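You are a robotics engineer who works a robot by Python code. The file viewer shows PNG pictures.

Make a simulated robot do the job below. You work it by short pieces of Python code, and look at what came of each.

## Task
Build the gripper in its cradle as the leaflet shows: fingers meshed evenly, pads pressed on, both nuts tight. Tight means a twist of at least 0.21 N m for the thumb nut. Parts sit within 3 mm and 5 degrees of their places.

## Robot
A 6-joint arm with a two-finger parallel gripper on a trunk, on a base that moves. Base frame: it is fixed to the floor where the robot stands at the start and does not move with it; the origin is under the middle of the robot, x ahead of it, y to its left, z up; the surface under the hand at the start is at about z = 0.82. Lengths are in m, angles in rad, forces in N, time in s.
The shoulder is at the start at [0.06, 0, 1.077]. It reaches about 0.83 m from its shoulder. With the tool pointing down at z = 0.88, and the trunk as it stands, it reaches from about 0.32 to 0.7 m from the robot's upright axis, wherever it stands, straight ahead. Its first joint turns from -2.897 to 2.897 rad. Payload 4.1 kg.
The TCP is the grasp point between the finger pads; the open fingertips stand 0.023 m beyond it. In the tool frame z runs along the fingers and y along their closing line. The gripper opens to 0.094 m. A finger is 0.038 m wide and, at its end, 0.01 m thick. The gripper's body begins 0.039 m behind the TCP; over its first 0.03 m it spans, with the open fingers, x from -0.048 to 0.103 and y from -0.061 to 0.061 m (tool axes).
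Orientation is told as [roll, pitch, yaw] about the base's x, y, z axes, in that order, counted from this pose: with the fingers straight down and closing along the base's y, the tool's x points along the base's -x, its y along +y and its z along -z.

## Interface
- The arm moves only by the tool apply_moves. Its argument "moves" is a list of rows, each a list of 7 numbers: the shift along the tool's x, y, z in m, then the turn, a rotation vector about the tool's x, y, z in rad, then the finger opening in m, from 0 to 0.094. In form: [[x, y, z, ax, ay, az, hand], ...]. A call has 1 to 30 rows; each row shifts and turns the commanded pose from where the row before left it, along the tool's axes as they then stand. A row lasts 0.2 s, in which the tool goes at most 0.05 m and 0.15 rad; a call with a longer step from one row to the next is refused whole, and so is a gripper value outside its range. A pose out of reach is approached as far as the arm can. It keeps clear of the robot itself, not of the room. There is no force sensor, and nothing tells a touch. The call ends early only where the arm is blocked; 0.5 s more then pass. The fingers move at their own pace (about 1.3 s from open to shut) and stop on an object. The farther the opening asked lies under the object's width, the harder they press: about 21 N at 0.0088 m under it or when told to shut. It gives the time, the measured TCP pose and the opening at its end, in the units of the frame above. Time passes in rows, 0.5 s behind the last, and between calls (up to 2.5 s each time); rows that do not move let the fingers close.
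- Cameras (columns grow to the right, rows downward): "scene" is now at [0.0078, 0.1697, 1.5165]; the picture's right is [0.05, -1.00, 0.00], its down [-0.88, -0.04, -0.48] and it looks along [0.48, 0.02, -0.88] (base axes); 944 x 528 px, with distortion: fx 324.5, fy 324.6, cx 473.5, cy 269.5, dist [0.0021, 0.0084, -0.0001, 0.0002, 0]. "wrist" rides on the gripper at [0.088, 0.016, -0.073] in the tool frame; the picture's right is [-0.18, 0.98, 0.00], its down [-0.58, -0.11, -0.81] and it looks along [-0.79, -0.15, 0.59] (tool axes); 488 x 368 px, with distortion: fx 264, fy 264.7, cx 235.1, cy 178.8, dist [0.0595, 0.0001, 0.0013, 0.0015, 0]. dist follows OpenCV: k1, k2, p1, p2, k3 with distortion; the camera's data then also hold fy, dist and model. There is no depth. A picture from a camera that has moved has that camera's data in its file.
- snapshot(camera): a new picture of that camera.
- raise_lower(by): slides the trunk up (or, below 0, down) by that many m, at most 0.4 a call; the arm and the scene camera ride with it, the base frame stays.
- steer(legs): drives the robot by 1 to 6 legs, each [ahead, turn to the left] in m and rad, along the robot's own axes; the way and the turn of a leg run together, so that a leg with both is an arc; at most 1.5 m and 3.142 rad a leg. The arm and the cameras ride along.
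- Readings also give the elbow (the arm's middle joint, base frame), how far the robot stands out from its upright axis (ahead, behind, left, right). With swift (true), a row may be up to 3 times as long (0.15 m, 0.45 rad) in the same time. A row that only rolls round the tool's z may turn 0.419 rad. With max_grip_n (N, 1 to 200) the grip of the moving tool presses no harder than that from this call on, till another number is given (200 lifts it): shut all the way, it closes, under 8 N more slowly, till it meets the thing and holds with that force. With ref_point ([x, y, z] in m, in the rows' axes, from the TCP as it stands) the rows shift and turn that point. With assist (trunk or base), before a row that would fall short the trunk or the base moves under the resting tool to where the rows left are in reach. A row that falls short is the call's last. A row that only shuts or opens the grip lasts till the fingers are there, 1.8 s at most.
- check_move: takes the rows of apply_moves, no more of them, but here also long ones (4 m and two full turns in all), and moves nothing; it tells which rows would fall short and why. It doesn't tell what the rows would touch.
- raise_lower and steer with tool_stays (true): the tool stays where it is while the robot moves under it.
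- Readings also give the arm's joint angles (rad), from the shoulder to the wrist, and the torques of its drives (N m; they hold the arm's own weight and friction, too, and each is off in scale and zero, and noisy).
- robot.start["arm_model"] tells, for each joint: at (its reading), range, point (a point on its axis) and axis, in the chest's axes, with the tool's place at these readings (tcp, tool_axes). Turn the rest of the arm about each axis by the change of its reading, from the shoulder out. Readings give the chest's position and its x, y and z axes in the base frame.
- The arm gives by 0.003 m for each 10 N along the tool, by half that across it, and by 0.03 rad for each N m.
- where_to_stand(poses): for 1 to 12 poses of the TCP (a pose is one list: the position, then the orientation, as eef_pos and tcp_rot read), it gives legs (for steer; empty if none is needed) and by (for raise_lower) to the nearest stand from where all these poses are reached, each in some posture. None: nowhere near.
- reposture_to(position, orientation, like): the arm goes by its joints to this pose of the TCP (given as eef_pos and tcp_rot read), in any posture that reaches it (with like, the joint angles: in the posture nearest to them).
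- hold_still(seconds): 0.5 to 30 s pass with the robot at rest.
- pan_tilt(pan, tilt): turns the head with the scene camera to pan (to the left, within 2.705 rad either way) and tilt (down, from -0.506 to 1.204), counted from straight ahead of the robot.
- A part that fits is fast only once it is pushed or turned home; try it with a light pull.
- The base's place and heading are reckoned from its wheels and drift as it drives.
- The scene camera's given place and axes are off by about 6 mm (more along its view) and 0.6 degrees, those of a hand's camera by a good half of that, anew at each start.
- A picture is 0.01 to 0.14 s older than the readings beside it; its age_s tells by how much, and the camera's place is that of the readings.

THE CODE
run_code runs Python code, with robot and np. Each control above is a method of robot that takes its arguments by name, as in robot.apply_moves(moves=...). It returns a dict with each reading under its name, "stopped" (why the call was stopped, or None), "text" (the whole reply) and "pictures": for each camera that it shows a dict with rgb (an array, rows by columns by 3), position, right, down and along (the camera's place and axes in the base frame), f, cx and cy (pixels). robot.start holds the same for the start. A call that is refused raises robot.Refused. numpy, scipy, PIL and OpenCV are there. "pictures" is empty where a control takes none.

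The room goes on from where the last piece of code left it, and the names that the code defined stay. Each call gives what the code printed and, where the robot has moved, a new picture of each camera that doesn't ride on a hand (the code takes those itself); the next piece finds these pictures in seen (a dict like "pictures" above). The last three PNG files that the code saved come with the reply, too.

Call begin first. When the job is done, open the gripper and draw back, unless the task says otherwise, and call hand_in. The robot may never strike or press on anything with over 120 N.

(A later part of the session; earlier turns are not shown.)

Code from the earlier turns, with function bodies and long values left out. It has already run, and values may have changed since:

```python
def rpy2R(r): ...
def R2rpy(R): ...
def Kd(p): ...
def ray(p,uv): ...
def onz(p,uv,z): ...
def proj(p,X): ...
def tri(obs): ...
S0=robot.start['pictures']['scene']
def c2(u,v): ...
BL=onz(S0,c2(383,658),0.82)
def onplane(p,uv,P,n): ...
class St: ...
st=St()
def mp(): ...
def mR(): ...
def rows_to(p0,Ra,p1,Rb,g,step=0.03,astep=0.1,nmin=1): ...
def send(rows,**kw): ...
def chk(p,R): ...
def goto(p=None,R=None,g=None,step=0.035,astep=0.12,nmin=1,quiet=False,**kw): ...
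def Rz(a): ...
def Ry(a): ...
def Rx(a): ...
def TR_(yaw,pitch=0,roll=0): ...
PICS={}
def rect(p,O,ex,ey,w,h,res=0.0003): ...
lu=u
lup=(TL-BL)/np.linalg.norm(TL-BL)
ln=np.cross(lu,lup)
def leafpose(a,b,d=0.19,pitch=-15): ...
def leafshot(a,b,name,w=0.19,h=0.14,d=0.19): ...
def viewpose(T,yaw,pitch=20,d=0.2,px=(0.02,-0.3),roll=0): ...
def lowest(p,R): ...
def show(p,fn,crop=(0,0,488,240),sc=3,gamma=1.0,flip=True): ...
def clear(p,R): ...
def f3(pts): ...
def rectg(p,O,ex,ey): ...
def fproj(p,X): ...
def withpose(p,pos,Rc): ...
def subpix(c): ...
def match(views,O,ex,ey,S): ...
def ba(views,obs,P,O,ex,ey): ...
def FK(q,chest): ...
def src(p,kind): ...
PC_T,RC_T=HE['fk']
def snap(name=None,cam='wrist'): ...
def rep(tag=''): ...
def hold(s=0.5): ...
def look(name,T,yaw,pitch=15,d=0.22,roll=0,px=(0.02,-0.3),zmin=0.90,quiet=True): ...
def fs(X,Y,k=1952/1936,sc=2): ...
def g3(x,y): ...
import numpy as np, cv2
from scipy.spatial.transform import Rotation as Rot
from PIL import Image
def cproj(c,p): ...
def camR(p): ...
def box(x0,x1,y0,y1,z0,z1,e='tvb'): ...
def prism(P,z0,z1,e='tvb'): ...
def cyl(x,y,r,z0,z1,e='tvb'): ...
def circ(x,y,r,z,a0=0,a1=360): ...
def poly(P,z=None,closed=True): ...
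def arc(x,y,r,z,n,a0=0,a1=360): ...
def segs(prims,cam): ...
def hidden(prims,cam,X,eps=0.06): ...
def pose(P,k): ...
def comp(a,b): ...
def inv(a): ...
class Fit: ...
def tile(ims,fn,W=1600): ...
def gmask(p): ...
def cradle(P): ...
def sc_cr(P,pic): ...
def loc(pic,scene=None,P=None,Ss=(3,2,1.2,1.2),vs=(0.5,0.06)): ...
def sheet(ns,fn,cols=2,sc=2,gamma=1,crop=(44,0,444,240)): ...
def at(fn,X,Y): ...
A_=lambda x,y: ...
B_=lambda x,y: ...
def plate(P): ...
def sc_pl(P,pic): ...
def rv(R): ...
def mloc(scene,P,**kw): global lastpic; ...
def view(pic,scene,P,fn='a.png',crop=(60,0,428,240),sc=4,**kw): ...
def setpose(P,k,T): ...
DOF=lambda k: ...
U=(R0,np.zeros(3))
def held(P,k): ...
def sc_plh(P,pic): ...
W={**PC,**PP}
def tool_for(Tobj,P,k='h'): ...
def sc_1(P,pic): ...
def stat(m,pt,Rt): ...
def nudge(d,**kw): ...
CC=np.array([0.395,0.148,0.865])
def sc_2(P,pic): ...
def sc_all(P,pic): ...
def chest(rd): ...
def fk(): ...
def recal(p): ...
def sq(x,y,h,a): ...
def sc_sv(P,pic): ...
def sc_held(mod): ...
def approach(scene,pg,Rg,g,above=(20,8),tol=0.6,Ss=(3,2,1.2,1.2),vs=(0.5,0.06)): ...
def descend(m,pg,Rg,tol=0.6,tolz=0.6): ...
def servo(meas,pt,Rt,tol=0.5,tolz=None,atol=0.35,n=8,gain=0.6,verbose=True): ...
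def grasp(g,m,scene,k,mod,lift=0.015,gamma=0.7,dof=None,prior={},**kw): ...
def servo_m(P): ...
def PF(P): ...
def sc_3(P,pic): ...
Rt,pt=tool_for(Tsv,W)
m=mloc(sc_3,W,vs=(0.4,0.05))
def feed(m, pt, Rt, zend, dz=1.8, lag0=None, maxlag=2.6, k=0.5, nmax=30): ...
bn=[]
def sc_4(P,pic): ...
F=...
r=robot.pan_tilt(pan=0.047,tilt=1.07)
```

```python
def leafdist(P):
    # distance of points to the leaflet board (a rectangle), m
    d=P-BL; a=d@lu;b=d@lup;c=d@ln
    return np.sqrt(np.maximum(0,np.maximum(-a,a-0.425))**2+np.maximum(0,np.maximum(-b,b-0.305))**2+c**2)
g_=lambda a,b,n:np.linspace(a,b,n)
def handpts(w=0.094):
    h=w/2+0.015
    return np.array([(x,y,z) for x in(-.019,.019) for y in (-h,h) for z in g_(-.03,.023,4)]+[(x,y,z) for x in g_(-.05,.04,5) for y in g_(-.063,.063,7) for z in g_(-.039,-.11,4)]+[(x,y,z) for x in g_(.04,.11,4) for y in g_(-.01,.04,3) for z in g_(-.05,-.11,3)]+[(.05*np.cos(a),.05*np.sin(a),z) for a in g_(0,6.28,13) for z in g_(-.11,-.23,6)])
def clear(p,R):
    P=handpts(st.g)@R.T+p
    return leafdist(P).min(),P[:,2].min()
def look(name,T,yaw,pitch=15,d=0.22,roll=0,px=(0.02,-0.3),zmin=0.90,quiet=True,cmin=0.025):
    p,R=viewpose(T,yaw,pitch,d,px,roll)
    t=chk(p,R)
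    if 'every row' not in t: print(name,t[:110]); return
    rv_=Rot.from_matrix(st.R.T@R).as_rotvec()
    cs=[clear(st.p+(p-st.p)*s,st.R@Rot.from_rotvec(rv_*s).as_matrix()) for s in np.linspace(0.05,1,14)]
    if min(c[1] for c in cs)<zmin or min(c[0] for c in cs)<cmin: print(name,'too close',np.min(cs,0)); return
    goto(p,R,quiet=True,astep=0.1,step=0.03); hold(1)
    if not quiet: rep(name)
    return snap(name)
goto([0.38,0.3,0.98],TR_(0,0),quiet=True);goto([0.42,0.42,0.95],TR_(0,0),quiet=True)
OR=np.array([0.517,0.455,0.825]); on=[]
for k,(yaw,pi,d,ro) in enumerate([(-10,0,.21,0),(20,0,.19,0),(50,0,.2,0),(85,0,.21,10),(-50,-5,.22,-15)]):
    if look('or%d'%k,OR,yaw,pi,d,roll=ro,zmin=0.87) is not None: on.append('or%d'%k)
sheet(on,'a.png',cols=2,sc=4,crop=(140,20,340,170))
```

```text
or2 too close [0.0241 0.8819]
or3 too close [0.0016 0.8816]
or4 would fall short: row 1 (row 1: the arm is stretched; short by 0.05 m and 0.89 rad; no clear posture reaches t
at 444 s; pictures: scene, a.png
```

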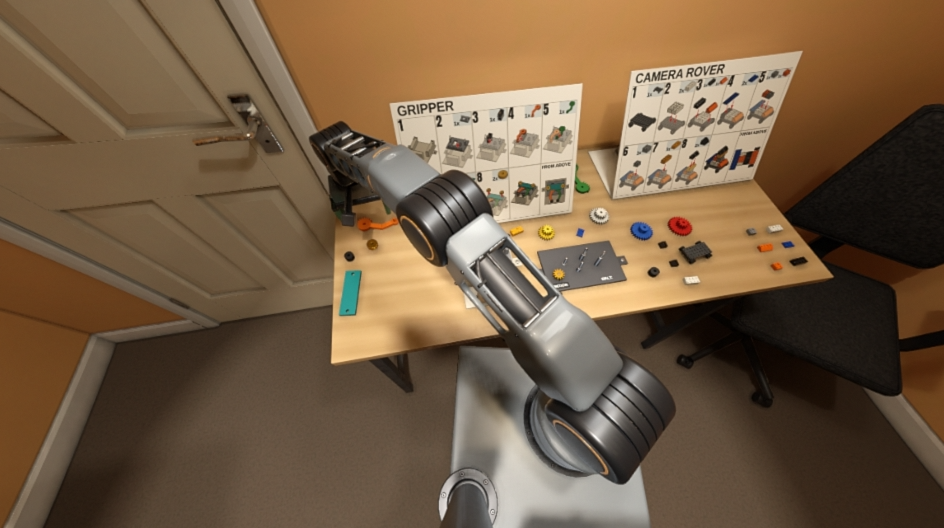

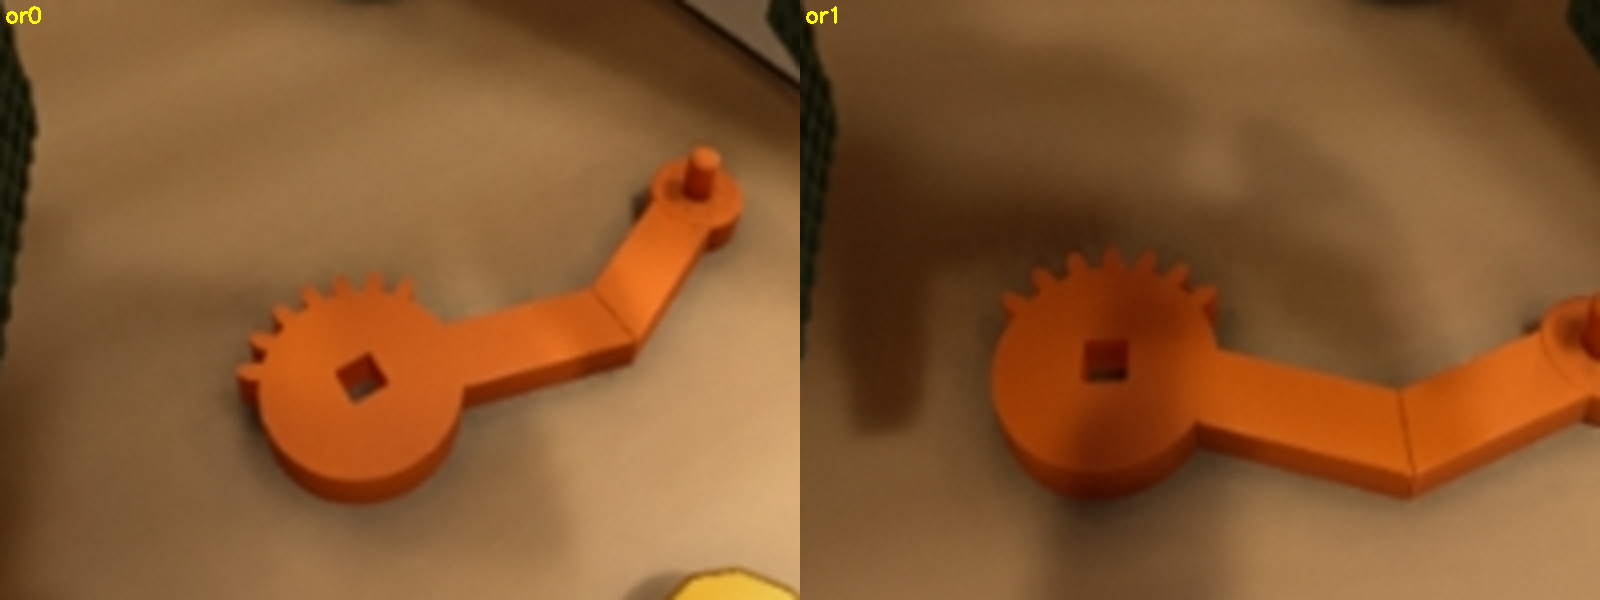

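```python
for k,(yaw,pi,d,ro,T) in enumerate([(45,-5,.22,0,OR+[0,0.005,0]),(10,-15,.19,0,OR+[0,-0.01,0]),(-30,0,.21,-10,OR)]):
    if look('or%d'%(k+5),T,yaw,pi,d,roll=ro,zmin=0.86) is not None: on.append('or%d'%(k+5))
print(on)
pin=tri([A_(706,155),A_(1600-3,295)]) ; hole=tri([A_(362,377),A_(1106,360)]); el=tri([A_(636,344),A_(1414,477)]); el2=tri([A_(593,289),A_(1400,389)])
print(hole,el,el2)
z=0.8282
def top(p,c,yaw,w,h,z,res=0.0001):
    ex=Rz(yaw)@[0,-1,0.];ey=Rz(yaw)@[-1,0,0.]
    return rect(p,np.array([c[0],c[1],z])-ex*w/2-ey*h/2,ex,ey,w,h,res)
tile([top(PICS[n],OR+[0,-0.005,0],0,0.14,0.07,z) for n in (on[0],on[2])],'b.png')
```

```text
or5 too close [0.0246 0.8823]
or7 would fall short: row 1 (row 1: the arm is stretched; short by 0.018 m and 0.227 rad; no clear posture reaches
['or0', 'or1', 'or6']
(array([0.5077, 0.4695, 0.8275]), [array([-0. , -0.1]), array([-0. ,  0.1])]) (array([0.4975, 0.4213, 0.8257]), [array([0., 0.]), array([ 0., -0.])]) (array([0.5096, 0.4237, 0.8274]), [array([0.1, 0.3]), array([ 0. , -0.4])])
at 446 s; pictures: scene, b.png
```

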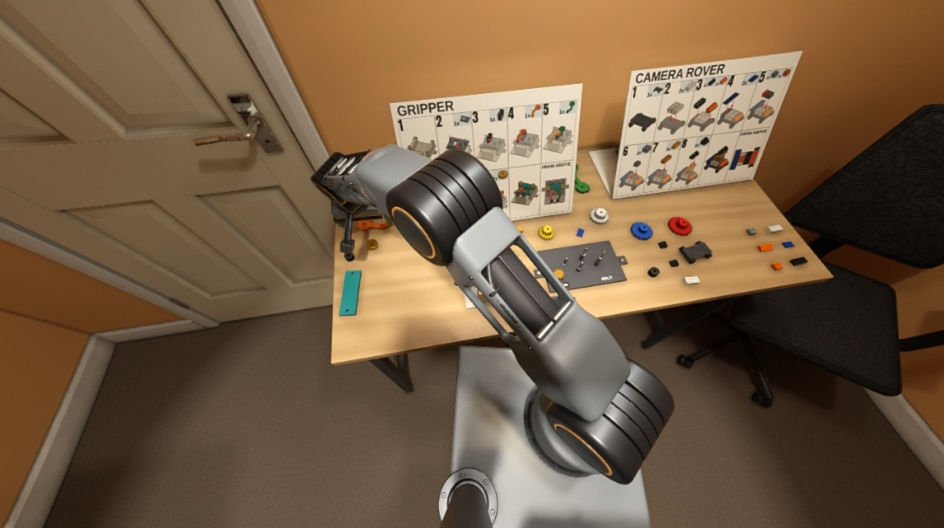

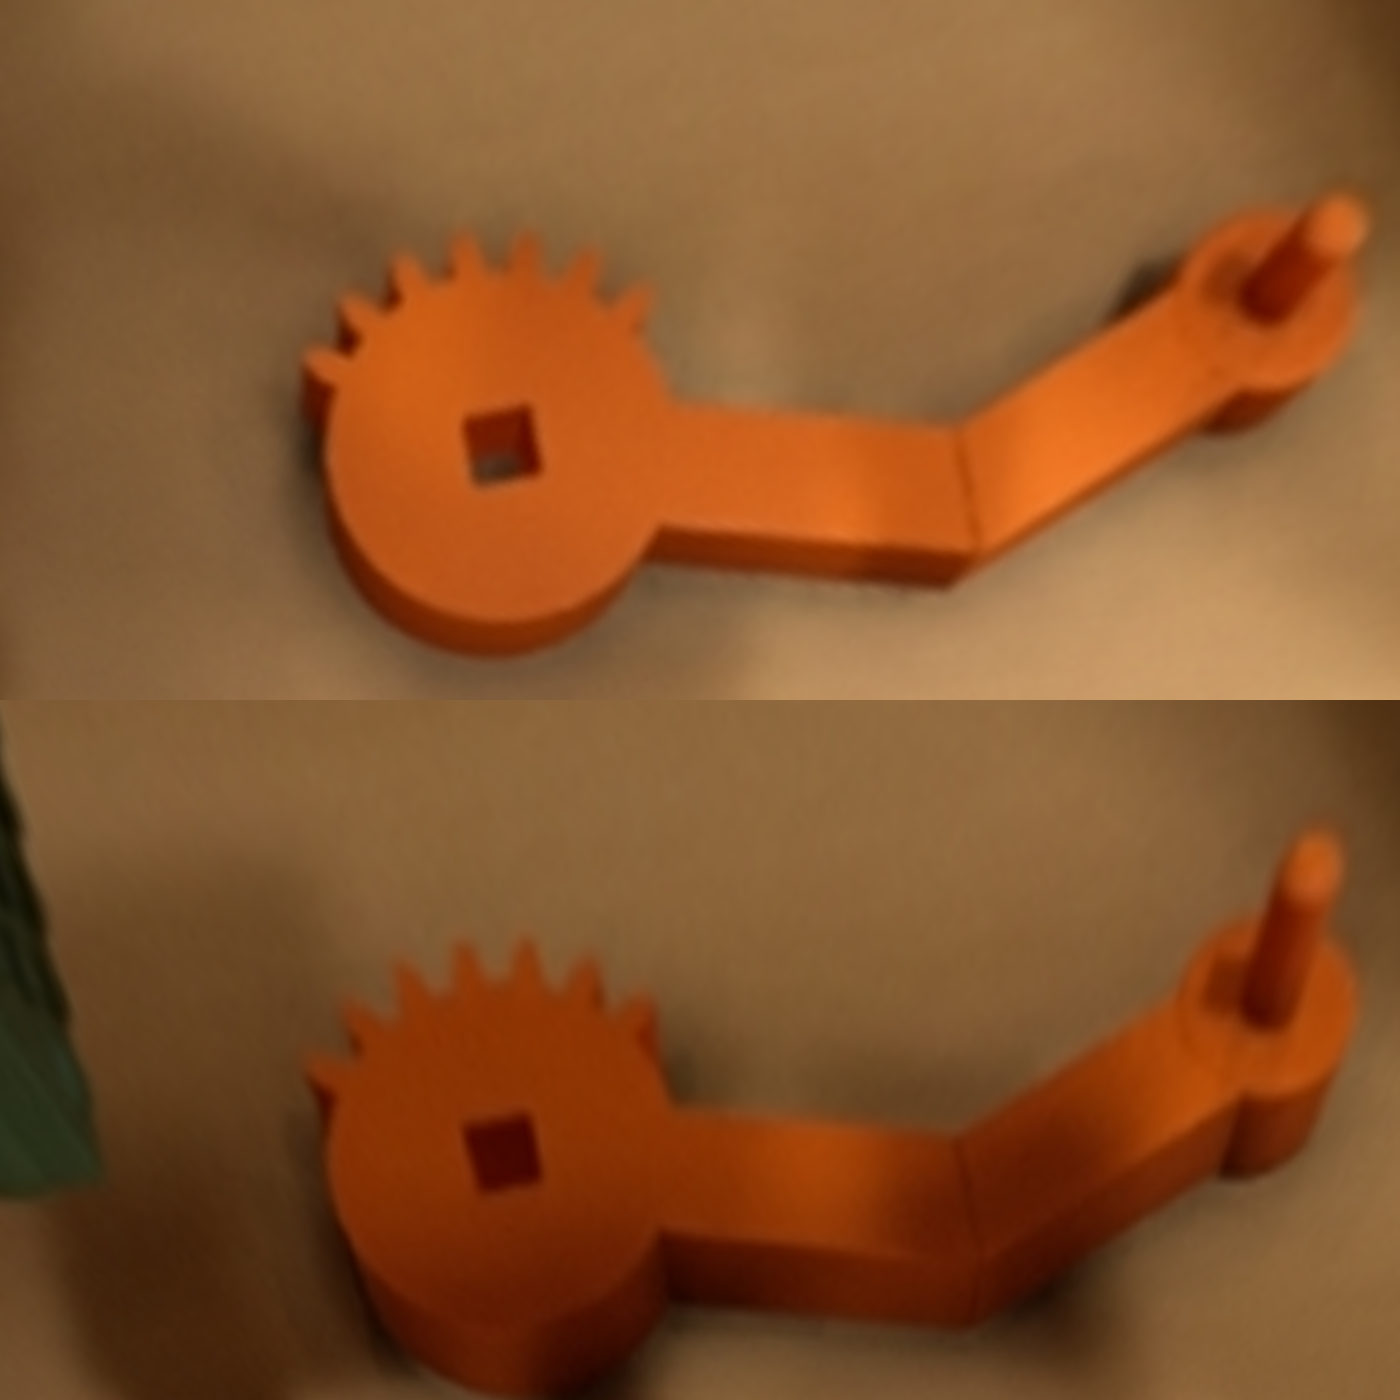

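```python
def finger_m(P,s=1,k='F',pin=True):
    # s=1 orange (teeth toward -y), s=-1 green
    R,t=P['FR'],P['Ft']; E=np.array([-P['Fex'],s*P['Fey']]); T=np.array([-P['FL'],s*P['FTy']]); w=P['Fw']
    d1=E/np.linalg.norm(E); d2=(T-E)/np.linalg.norm(T-E); n1=np.array([-d1[1],d1[0]]); n2=np.array([-d2[1],d2[0]]); mi=(n1+n2)/(1+n1@n2)
    a=np.sqrt(R*R-w*w); b=np.sqrt(P['Fr']**2-w*w); pr=[]
    for sg in(1,-1):
        L=[d1*a+sg*n1*w,E+sg*mi*w,T-d2*b+sg*n2*w]; pr+=[poly(L,t,False),poly(L,0.,False)]
    pr+=[prism([n1*w,E+mi*w,E-mi*w,-n1*w],0,t,''),prism([E+mi*w,T+n2*w,T-n2*w,E-mi*w],0,t,''),cyl(0,0,R,0,t,'v'),cyl(*T,P['Fr'],0,t,'v')]
    a2=np.degrees(np.arctan2(-d2[1],-d2[0])); h2=np.degrees(np.arcsin(w/P['Fr']))
    pr+=[circ(*T,P['Fr'],z,a2+h2,a2+360-h2) for z in(0,t)]
    th=TEETH[s]; 
    pr+=[circ(0,0,R,z,*((max(th)+8-360,143) if s==1 else (217,360+min(th)-8))) for z in(0,t)]
    for an_ in th:
        c,sn_=np.cos(np.radians(an_)),np.sin(np.radians(an_)); M=np.array([[c,sn_],[-sn_,c]])
        q=np.array([(R-0.1,-P['Fa']),(P['FT'],-P['Fb']),(P['FT'],P['Fb']),(R-0.1,P['Fa'])])@M
        pr+=[prism(q,0,t,''),poly(q,t,False),poly(q,0.,False)]
    if pin: pr.append(cyl(*T,P['Fp'],t,P['FP'],'tv'))
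    pr.append(poly(sq(0,0,P['Fh'],0),t) if s==1 else circ(0,0,P['Fg'],t))
    return pr
TEETH={1:[216+18*i for i in range(7)],-1:[45+18*i for i in range(7)]}
W.update(FR=17.5,Ft=8.,Fex=44.7,Fey=13.4,FL=78.,FTy=0.,Fw=6.,Fr=9.,Fa=1.7,Fb=0.7,FT=22.,Fp=2.7,FP=19.,Fh=3.5,Fg=3.3,Ox=507.5,Oy=469.7,Oz=820.,Orz=101.1)
or_m=lambda P:finger_m(P,1)
def sc_or(P,pic): return [(pose(P,'O'),or_m(P),'w')]
dimsF=[k for k in W if k[0]=='F' and k!='Fg']
F=Fit(sc_or,W,[PICS[n] for n in on],(PC_T,RC_T),gmask).run(['Ox','Oy','Oz','Orz']+dimsF,Ss=(3,2,1.5,1.2,1.2),vs=(0.3,0.05),prior=dict(Oz=0.3,FTy=0.01)); W.update(F.P)
tile([F.draw(i,sc=4,gamma=.7) for i in range(3)],'a.png')
hO=(Rz(180),np.array([-14.,0,-24.8]))
Rg,pg=comp(pose(W,'O'),inv(comp(U,hO))); print(pg,np.degrees(R2rpy(Rg)),clear(pg*1e-3,Rg))
for dz in (0,0.02,0.04): print(chk(pg*1e-3+[0,0,dz],Rg))
```

```text
n [194, 226, 220] med|r| [0.12, 0.17, 0.2]
Ox 507.75(0.31)  Oy 469.76(0.20)  Oz 819.99(0.28)  Orz 100.83(0.11)  FR 17.62(0.10)  Ft 7.19(0.12)  Fex 44.95(0.22)  Fey 13.25(0.13)  FL 78.28(0.22)  FTy 0.00(0.01)  Fw 6.12(0.05)  Fr 9.03(0.09)  Fa 1.92(3.54)  Fb 0.92(3.54)  FT 21.58(0.24)  Fp 2.87(0.11)  FP 17.58(0.26)  Fh 3.51(0.11)
[510.3853 456.0083 844.7929] [  0.       0.     -79.1709] (np.float64(0.054306464672410765), np.float64(0.8217928691142038))
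every row is in reach
every row is in reach
every row is in reach
at 446 s; pictures: scene, a.png
```

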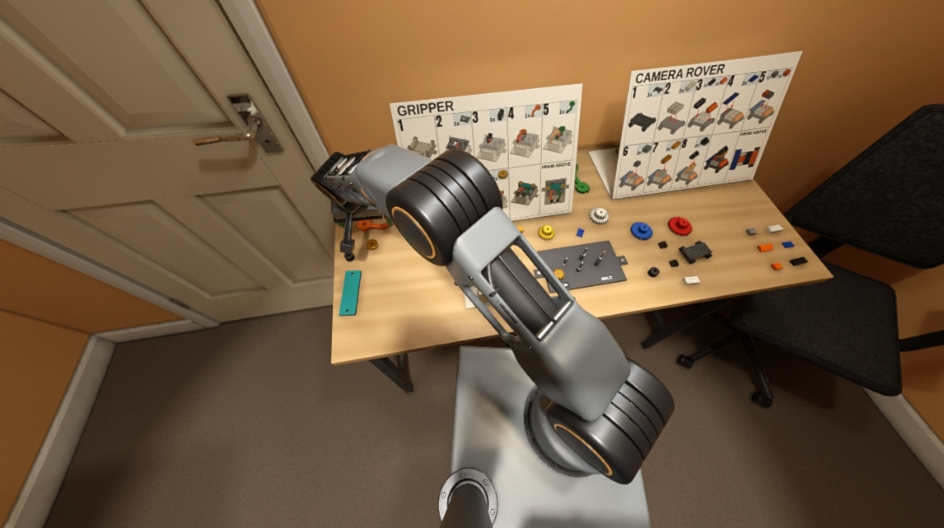

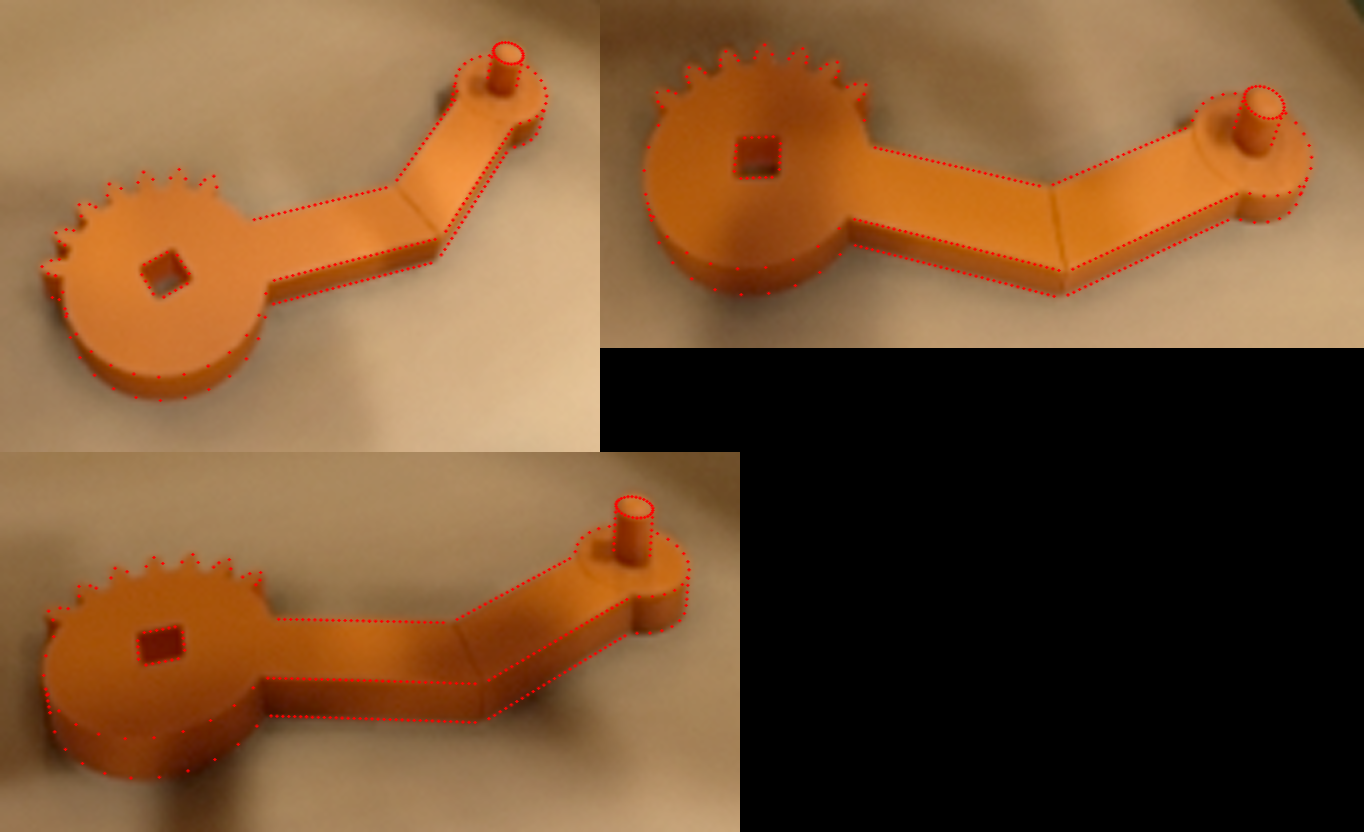

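```python
hO=(Rz(180),np.array([-13.,-2.2,-24.6]))
Rg,pg=comp(pose(W,'O'),inv(comp(U,hO)))
def safe_goto(p,R=None,g=None,zmin=0.87,cmin=0.025,**kw):
    R=st.R if R is None else R; p=np.array(p,float)
    t=chk(p,R)
    if 'every row' not in t: raise RuntimeError(t)
    rv_=Rot.from_matrix(st.R.T@R).as_rotvec()
    cs=np.array([clear(st.p+(p-st.p)*s,st.R@Rot.from_rotvec(rv_*s).as_matrix()) for s in np.linspace(0.05,1,20)])
    if cs[:,1].min()<zmin or cs[:,0].min()<cmin: raise RuntimeError('too close %s'%cs.min(0))
    kw.setdefault('step',0.025);kw.setdefault('astep',0.1);kw.setdefault('quiet',True)
    return goto(p,R,g,**kw)
safe_goto([0.46,0.44,0.92],TR_(0,0),g=0.05,zmin=0.86)
safe_goto([0.48,0.445,0.90],Rg)
m=approach(sc_or,pg,Rg,0.05,above=(30,15),tol=0.9)
rep()
view(lastpic,sc_or,W,gamma=0.7)
```

```text
servo 2 err [-0.28 -0.55 -0.19] [ 0.06 -0.2  -0.05] cmd-true [-5.1 -1.2 -3.8]
 servo 0 err [ 0.44 -0.14  0.39] [ 0.06 -0.21 -0.05] cmd-true [-4.3 -0.8 -3.4]
 fk [0.5116 0.4573 0.8597] err [4.  0.6 3.9] rot [-0.06 -0.02 -0.5 ] w 0.0497 q [-0.791, 1.344, 0.0, 0.557, 0.002, 1.244, 2.171] tq [0.36, -23.09, 0.41, -7.54, 0.06, -0.09, 0.05]
at 458 s; pictures: scene, a.png
```

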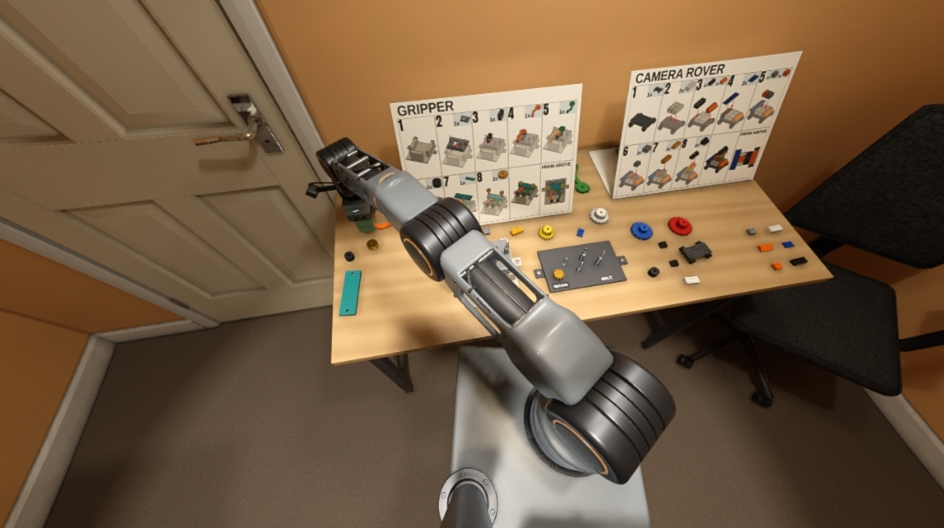

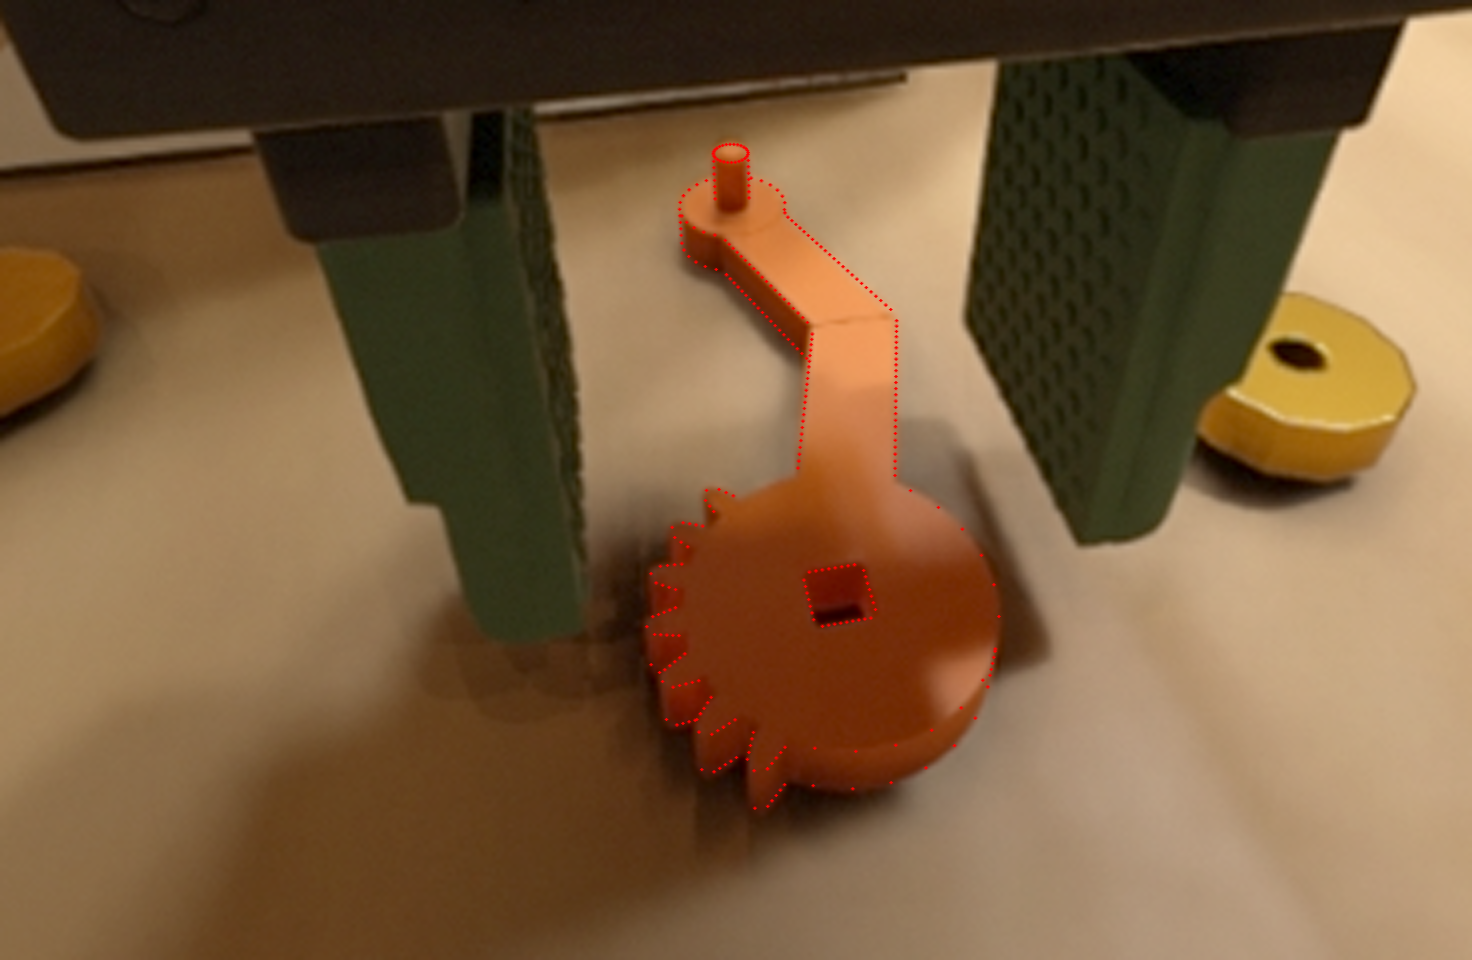

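```python
PICS['or8']=lastpic; on.append('or8')
W.update(Fa=1.7,Fb=0.6)
F=Fit(sc_or,W,[PICS[n] for n in on],(PC_T,RC_T),gmask).run(['Ox','Oy','Oz','Orz']+dimsF,Ss=(2,1.5,1.2,1.2),vs=(0.35,0.05),prior=dict(Oz=0.3,FTy=0.01,Fa=.2,Fb=.2)); W.update(F.P); print(np.round(F.d,2))
Rg,pg=comp(pose(W,'O'),inv(comp(U,hO)))
m=approach(sc_or,pg,Rg,0.05,above=(10,6),tol=0.7)
descend(m,pg,Rg,tol=0.7)
PICS['or9']=lastpic; on.append('or9')
grasp(0.022,m,sc_or,'O',or_m,prior=dict(hrx=0.5,hry=0.7,hz=0.3))
```

```text
n [195, 226, 219, 209] med|r| [0.13, 0.19, 0.18, 0.2]
Ox 507.52(0.24)  Oy 469.66(0.19)  Oz 820.17(0.24)  Orz 100.87(0.08)  FR 17.62(0.08)  Ft 7.25(0.11)  Fex 44.90(0.20)  Fey 13.19(0.10)  FL 78.16(0.19)  FTy 0.00(0.01)  Fw 6.12(0.05)  Fr 9.00(0.08)  Fa 1.83(0.14)  Fb 0.79(0.14)  FT 21.76(0.16)  Fp 2.84(0.09)  FP 17.65(0.22)  Fh 3.51(0.08)
[[-0.23 -0.02 -0.   -0.    0.01  0.  ]
 [-0.01  0.06 -0.04 -0.    0.    0.01]
 [ 0.1  -0.19  0.1  -0.   -0.   -0.01]
 [ 0.14  0.15 -0.3  -0.   -0.   -0.01]]
 servo 4 err [-0.09 -0.2  -0.25] [-0.02 -0.13 -0.01] cmd-true [-4.7 -2.  -3.2]
 servo 0 err [-0.18  0.82  0.08] [-0.01 -0.13 -0.01] cmd-true [-4.8 -1.  -3.1]
 servo 6 err [ 0.23 -0.12  0.43] [ 0.11 -0.25 -0.01] cmd-true [-4.8 -0.  -1.8]
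gripped fk [0.5121 0.4574 0.8452] err [5.1 0.  2.7] rot [-0.14 -0.07 -0.76] w 0.038 q [-0.791, 1.382, 0.0, 0.527, 0.0, 1.236, 2.173] tq [0.07, -22.86, 0.2, -7.48, 0.04, -0.07, 0.07]
before [np.float64(-12.85), np.float64(-1.89), np.float64(-24.16), np.float64(-0.27), np.float64(-0.06), np.float64(179.99)]
n [162] med|r| [0.19]
hx -12.60(0.22)  hy -1.91(0.13)  hz -24.11(0.26)  hrx -0.24(0.36)  hry 0.06(0.17)  hrz 180.03(0.14)
at 476 s; pictures: scene, a.png
```

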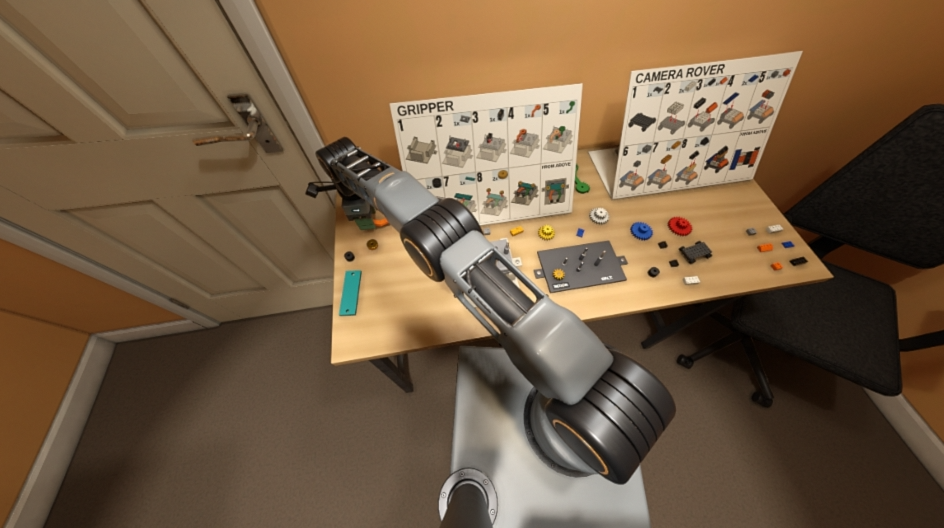

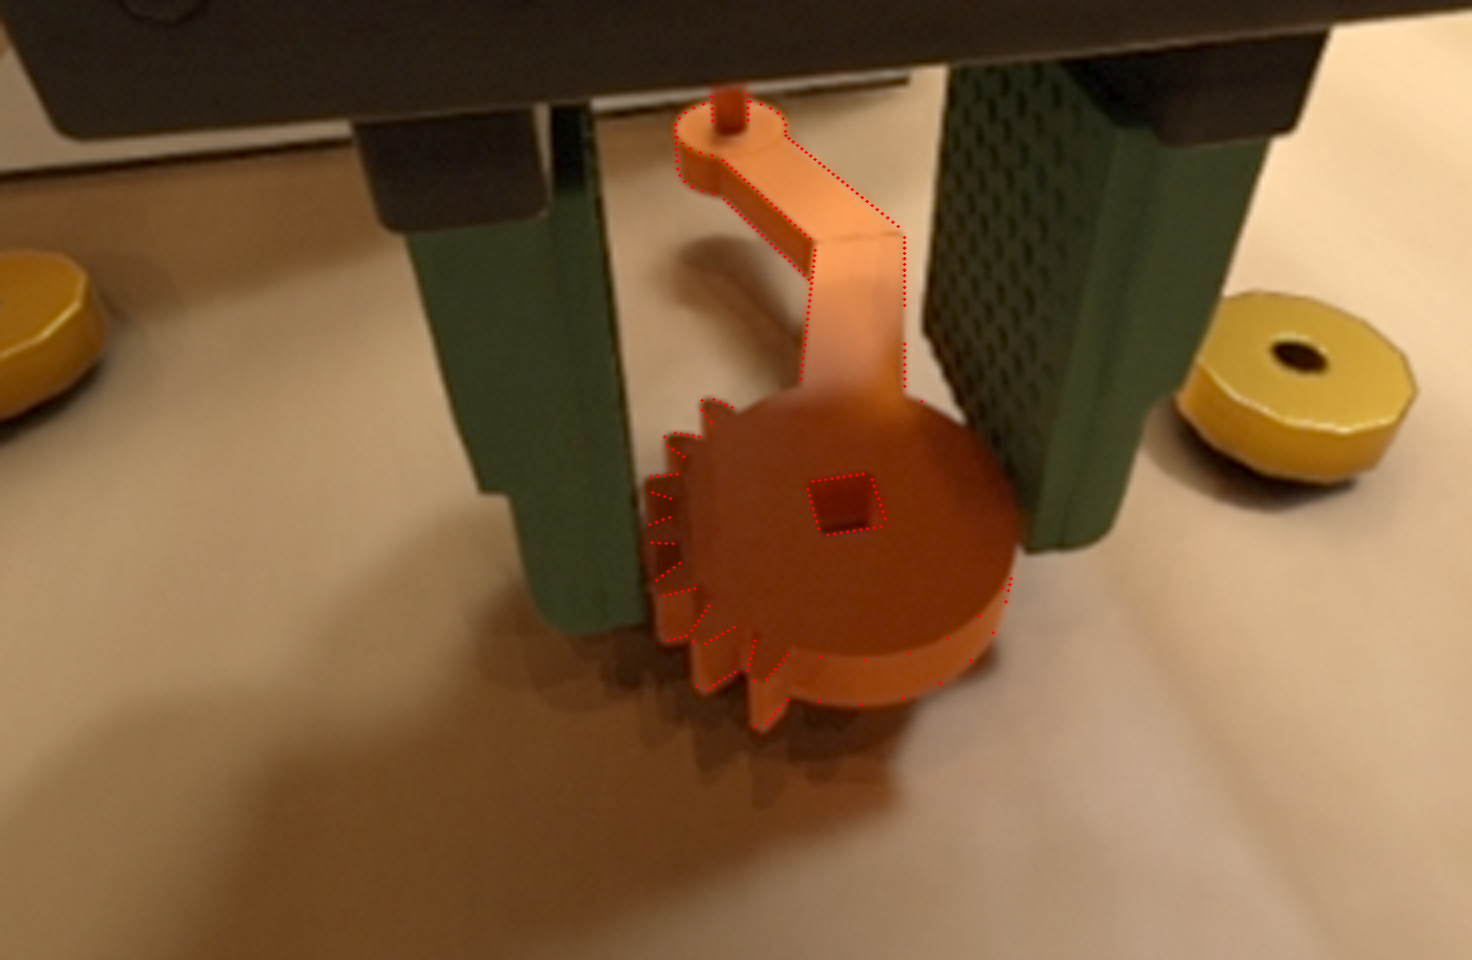

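```python
def sc_5(P,pic): return sc_4(P,pic)+[(held(P,'h'),or_m(P),'t')]
def shaft_top(P):
    T=comp(PF(P),pose(P,'V')); return T[0]@np.array([P['Sqx'],P['Sqy'],P['SqZ']])+T[1]
def Tor(P):  # finger's underside level with the shaft's top
    return (PF(P)[0]@Rz(0.2),shaft_top(P))
Rt,pt=tool_for(Tor(W),W); print(pt,np.degrees(R2rpy(Rt)))
goto(st.p+[-0.02,0,0.03],step=0.012,quiet=True)
safe_goto([0.42,0.42,0.94],zmin=0.86)
safe_goto([0.33,0.32,0.98],TR_(10,0))
safe_goto([0.33,0.30,0.98],TR_(110,0))
safe_goto([0.33,0.28,0.98],TR_(185,0))
print(chk(pt*1e-3,Rt))
safe_goto([pt[0]*1e-3,pt[1]*1e-3,0.98],Rt); rep()
goto(pt*1e-3+[0,0,0.03],Rt,step=0.012);hold(1)
pic=snap('o30')
F=Fit(sc_5,W,[pic],(PC_T,RC_T),gmask).run(DOF('h'),Ss=(3,2,1.2,1.2),prior=dict(hrx=0.5,hry=0.7,hz=0.2)); print(F.d)
view(pic,sc_5,W,gamma=0.7)
```

```text
[378.3682 162.5476 907.1047] [  -0.1989    0.0497 -166.8551]
every row is in reach
 fk [0.3813 0.1655 0.9841] err [2.9 2.9 4.1] rot [ 0.07 -0.09 -0.55] w 0.038 q [-0.473, 0.201, 0.0, 2.162, 0.005, 0.775, -2.892] tq [-0.2, -10.84, 0.55, -6.18, -0.02, 0.0, 0.09]
 fk [0.3805 0.1642 0.9412] err [2.1 1.6 4.1] rot [ 0.04 -0.1  -0.57] w 0.038 q [-0.471, 0.298, 0.0, 2.194, 0.005, 0.646, -2.894] tq [0.03, -12.01, 0.43, -5.27, 0.03, -0.14, 0.07]
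n [768] med|r| [0.23]
hx -12.59(0.17)  hy -2.00(0.10)  hz -24.09(0.18)  hrx -0.20(0.35)  hry -0.04(0.15)  hrz 180.24(0.11)
[array([-0.4389,  0.3793, -0.2879, -0.0192, -0.0198,  0.0333])]
at 493 s; pictures: scene, a.png
```

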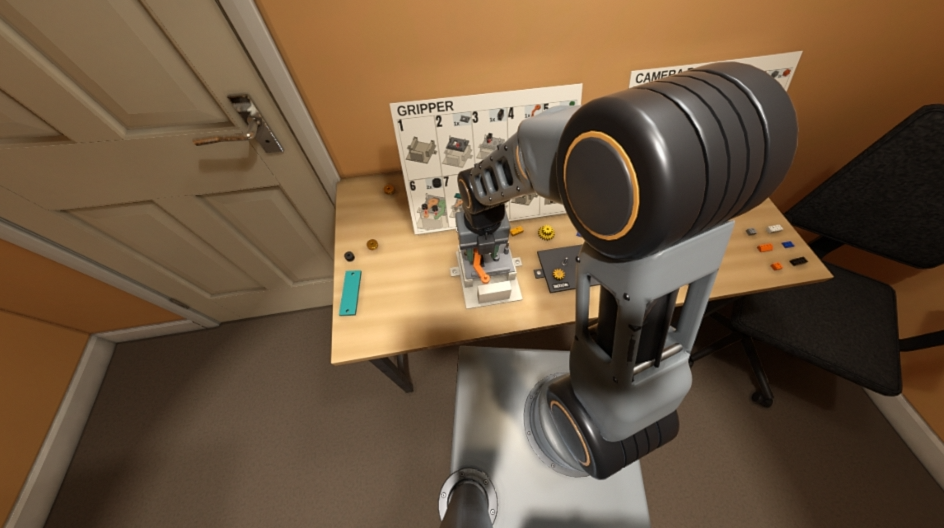

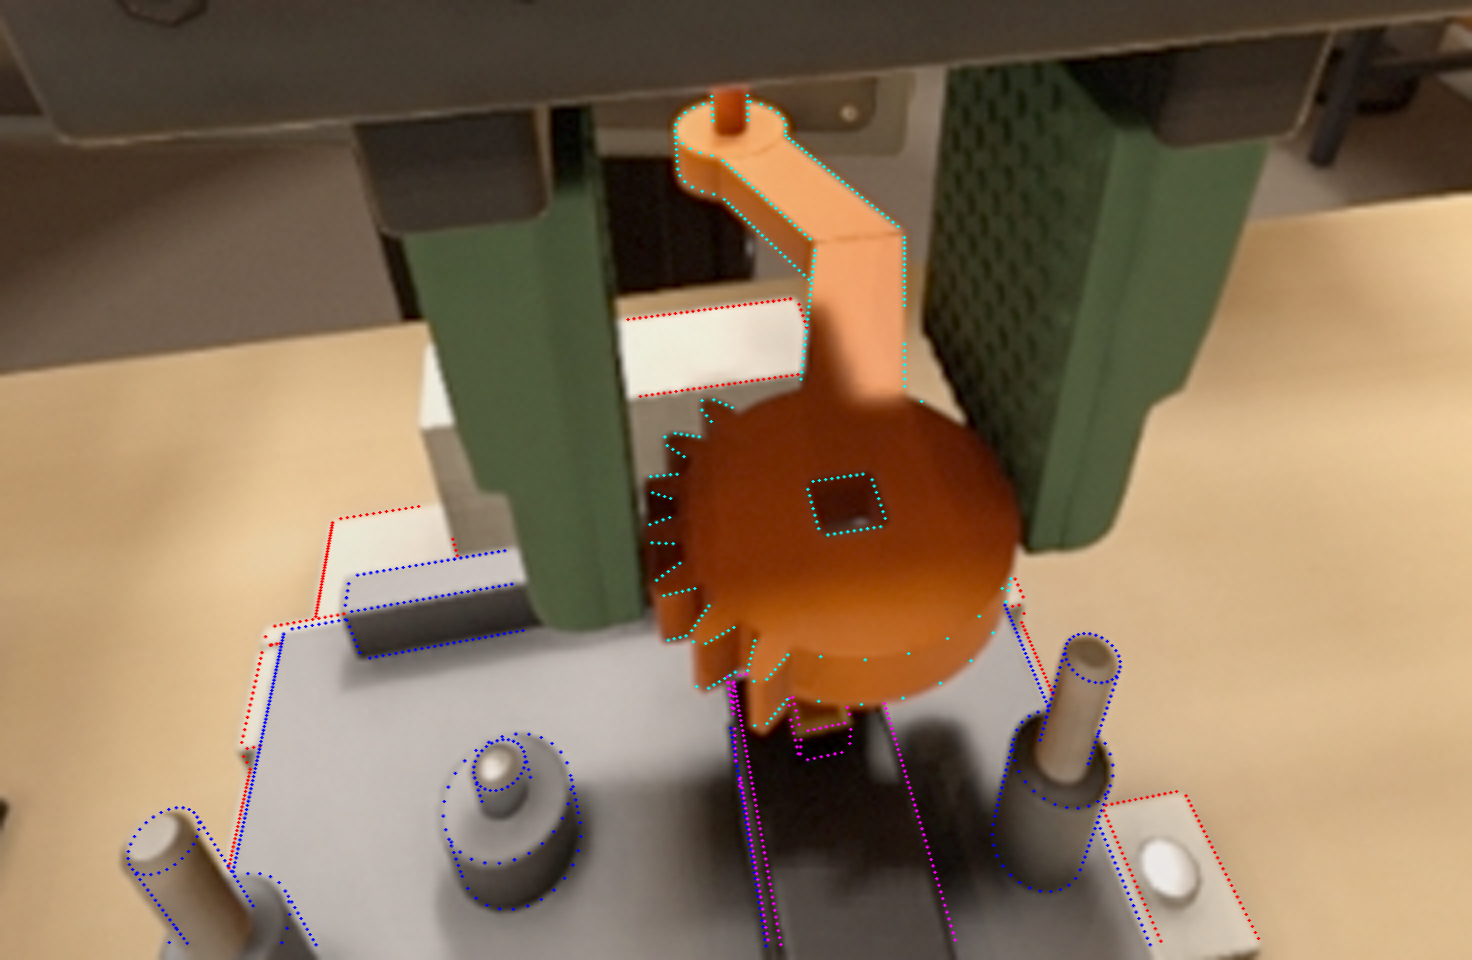

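```python
for k in DOF('h'): W[k]=(W[k]+F.P[k])/2
Rt,pt=tool_for(Tor(W),W)
m=mloc(sc_5,W,vs=(0.4,0.05))
goto(st.p+[-0.002,-0.002,-0.008],step=0.005,quiet=True);hold(.5)
servo(m,pt+[0,0,25],Rt,tol=0.7,tolz=1.5,atol=0.35,n=5)
for a in (18,11,5):
    nudge([0,0,-6.5],step=0.004); servo(m,pt+[0,0,a],Rt,tol=0.7,tolz=1.5,atol=0.35,n=5)
F=Fit(sc_5,W,[lastpic],(PC_T,RC_T),gmask).run(DOF('h'),Ss=(3,2,1.2,1.2),prior=dict(hrx=0.5,hry=0.7,hz=0.2)); print(F.d)
ok=servo(m,pt+[0,0,1.5],Rt,tol=0.3,tolz=0.8,atol=0.35,n=20)
stat(m,pt,Rt)
view(lastpic,sc_5,W,gamma=0.7)
```

```text
servo 1 err [ 0.34 -0.17 -0.23] [-0.05  0.17 -0.03] cmd-true [-1.4 -2.2 -3.2]
 servo 1 err [ 0.42 -0.48 -0.81] [-0.05  0.21 -0.11] cmd-true [-1.7 -2.7 -3.9]
 servo 1 err [ 0.33 -0.3  -0.12] [-0.05  0.17 -0.04] cmd-true [-1.  -2.  -3.3]
 servo 0 err [0.02 0.33 1.09] [-0.03  0.18 -0.07] cmd-true [-1.3 -1.4 -2.6]
n [763] med|r| [0.26]
hx -12.52(0.17)  hy -2.05(0.10)  hz -24.06(0.19)  hrx -0.24(0.35)  hry -0.13(0.15)  hrz 180.34(0.11)
[array([-0.017 ,  0.3925, -0.2437, -0.0385, -0.0309,  0.0578])]
 servo 1 err [ 0.08  0.25 -0.75] [-0.01  0.17 -0.07] cmd-true [-1.2 -1.3 -3.1]
at [-0.13 -0.23  2.25] [-0.03 -0.17  0.07] cmd-true [-1.5 -1.  -3.1] [0.11, -12.27, 0.51, -4.95, 0.02, -0.07, 0.04] 0.038
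at 502 s; pictures: scene, a.png
```

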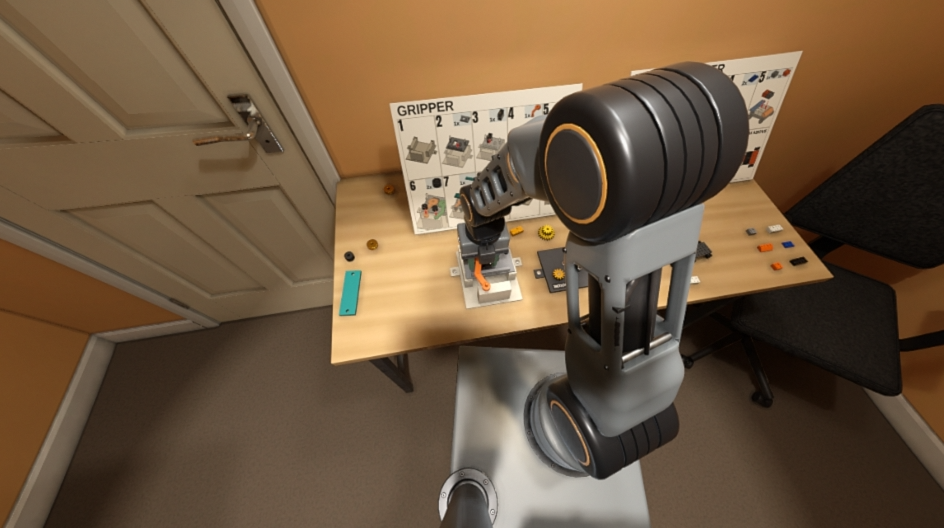

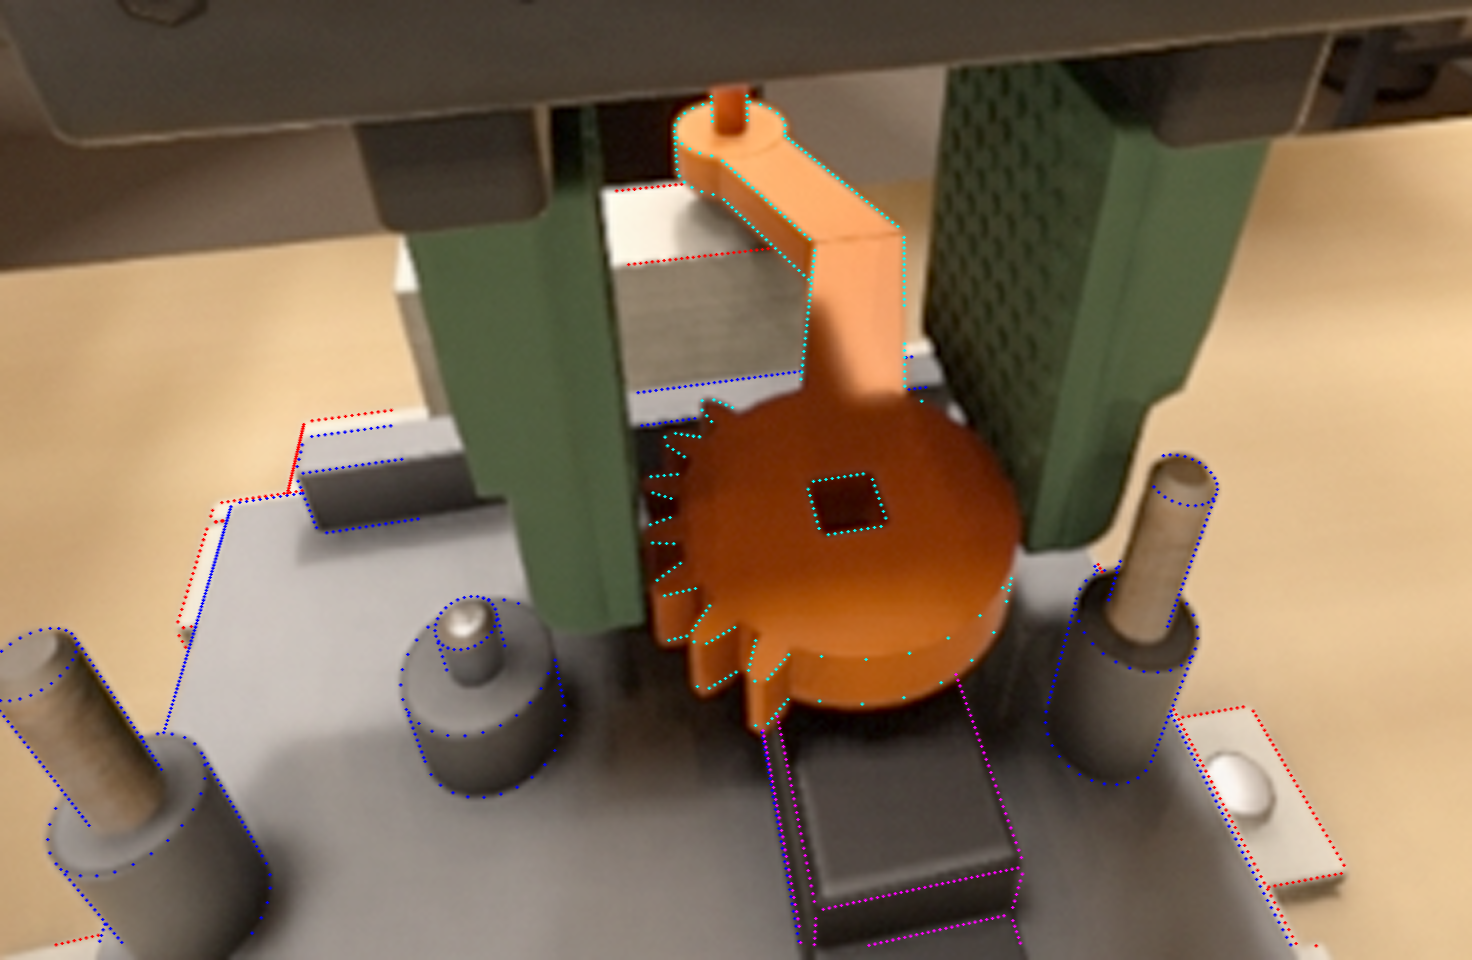

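```python
print(feed(m,pt,Rt,-7.5,dz=1.2,lag0=-3.2,maxlag=2.2))
F=Fit(sc_5,W,[lastpic],(PC_T,RC_T),gmask).run(DOF('h'),Ss=(3,2,1.2,1.2),prior=dict(hrx=2,hry=3,hz=0.5))
Image.fromarray(F.draw(0,crop=(60,0,428,240),gamma=0.7)).save('a.png')
```

```text
at [-0.13 -0.14  1.06] [-0.02 -0.18  0.06] cmd-true [-1.5 -1.  -3.1] [0.14, -12.17, 0.28, -4.76, 0.03, -0.06, 0.07] 0.038
at [-0.17 -0.08  0.12] [-0.02 -0.18  0.1 ] cmd-true [-1.5 -1.  -3.4] [0.15, -11.9, 0.37, -4.8, 0.04, -0.1, 0.03] 0.038
at [ 0.42 -0.17 -1.09] [-0.02 -0.18  0.17] cmd-true [-2.  -0.9 -3.4] [0.22, -12.22, 0.32, -4.69, -0.01, -0.05, 0.05] 0.038
at [ 0.35 -0.1  -2.74] [-0.02 -0.17  0.18] cmd-true [-2.2 -1.  -2.9] [0.13, -12.24, 0.44, -4.88, 0.0, -0.08, 0.07] 0.038
at [ 0.43 -0.01 -3.81] [-0.01 -0.23  0.07] cmd-true [-2.4 -1.1 -3.1] [0.08, -12.42, 0.31, -4.69, -0.02, -0.07, 0.07] 0.038
at [-0.    0.67 -4.71] [-0.   -0.21  0.07] cmd-true [-2.2 -1.8 -3.4] [0.06, -12.27, 0.45, -4.8, 0.02, -0.1, 0.05] 0.038
at [-0.33 -0.38 -5.97] [ 0.   -0.24  0.07] cmd-true [-1.9 -1.  -3.3] [0.13, -12.17, 0.39, -4.61, -0.04, -0.05, 0.06] 0.038
at [-0.02  0.61 -6.32] [ 0.07 -0.16  0.  ] cmd-true [-2.  -1.8 -4.2] [-0.01, -11.55, 0.43, -4.31, 0.02, -0.11, 0.08] 0.038
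at [-0.18  0.04 -6.38] [ 0.06 -0.22 -0.  ] cmd-true [-1.9 -1.6 -5.3] [0.31, -11.11, 0.4, -3.97, -0.08, -0.03, 0.08] 0.038
at [-0.2   0.08 -6.48] [ 0.04 -0.4   0.06] cmd-true [-1.9 -1.6 -6.3] [0.18, -9.39, 0.56, -3.36, -0.01, -0.17, 0.06] 0.038
contact, lag -3.1
(False, array([-0.1999,  0.0819, -6.4794]))
n [803] med|r| [0.32]
hx -12.93(0.27)  hy -1.94(0.11)  hz -23.55(0.33)  hrx -0.53(0.46)  hry 0.21(0.20)  hrz 180.23(0.11)
at 512 s; pictures: scene, a.png
```

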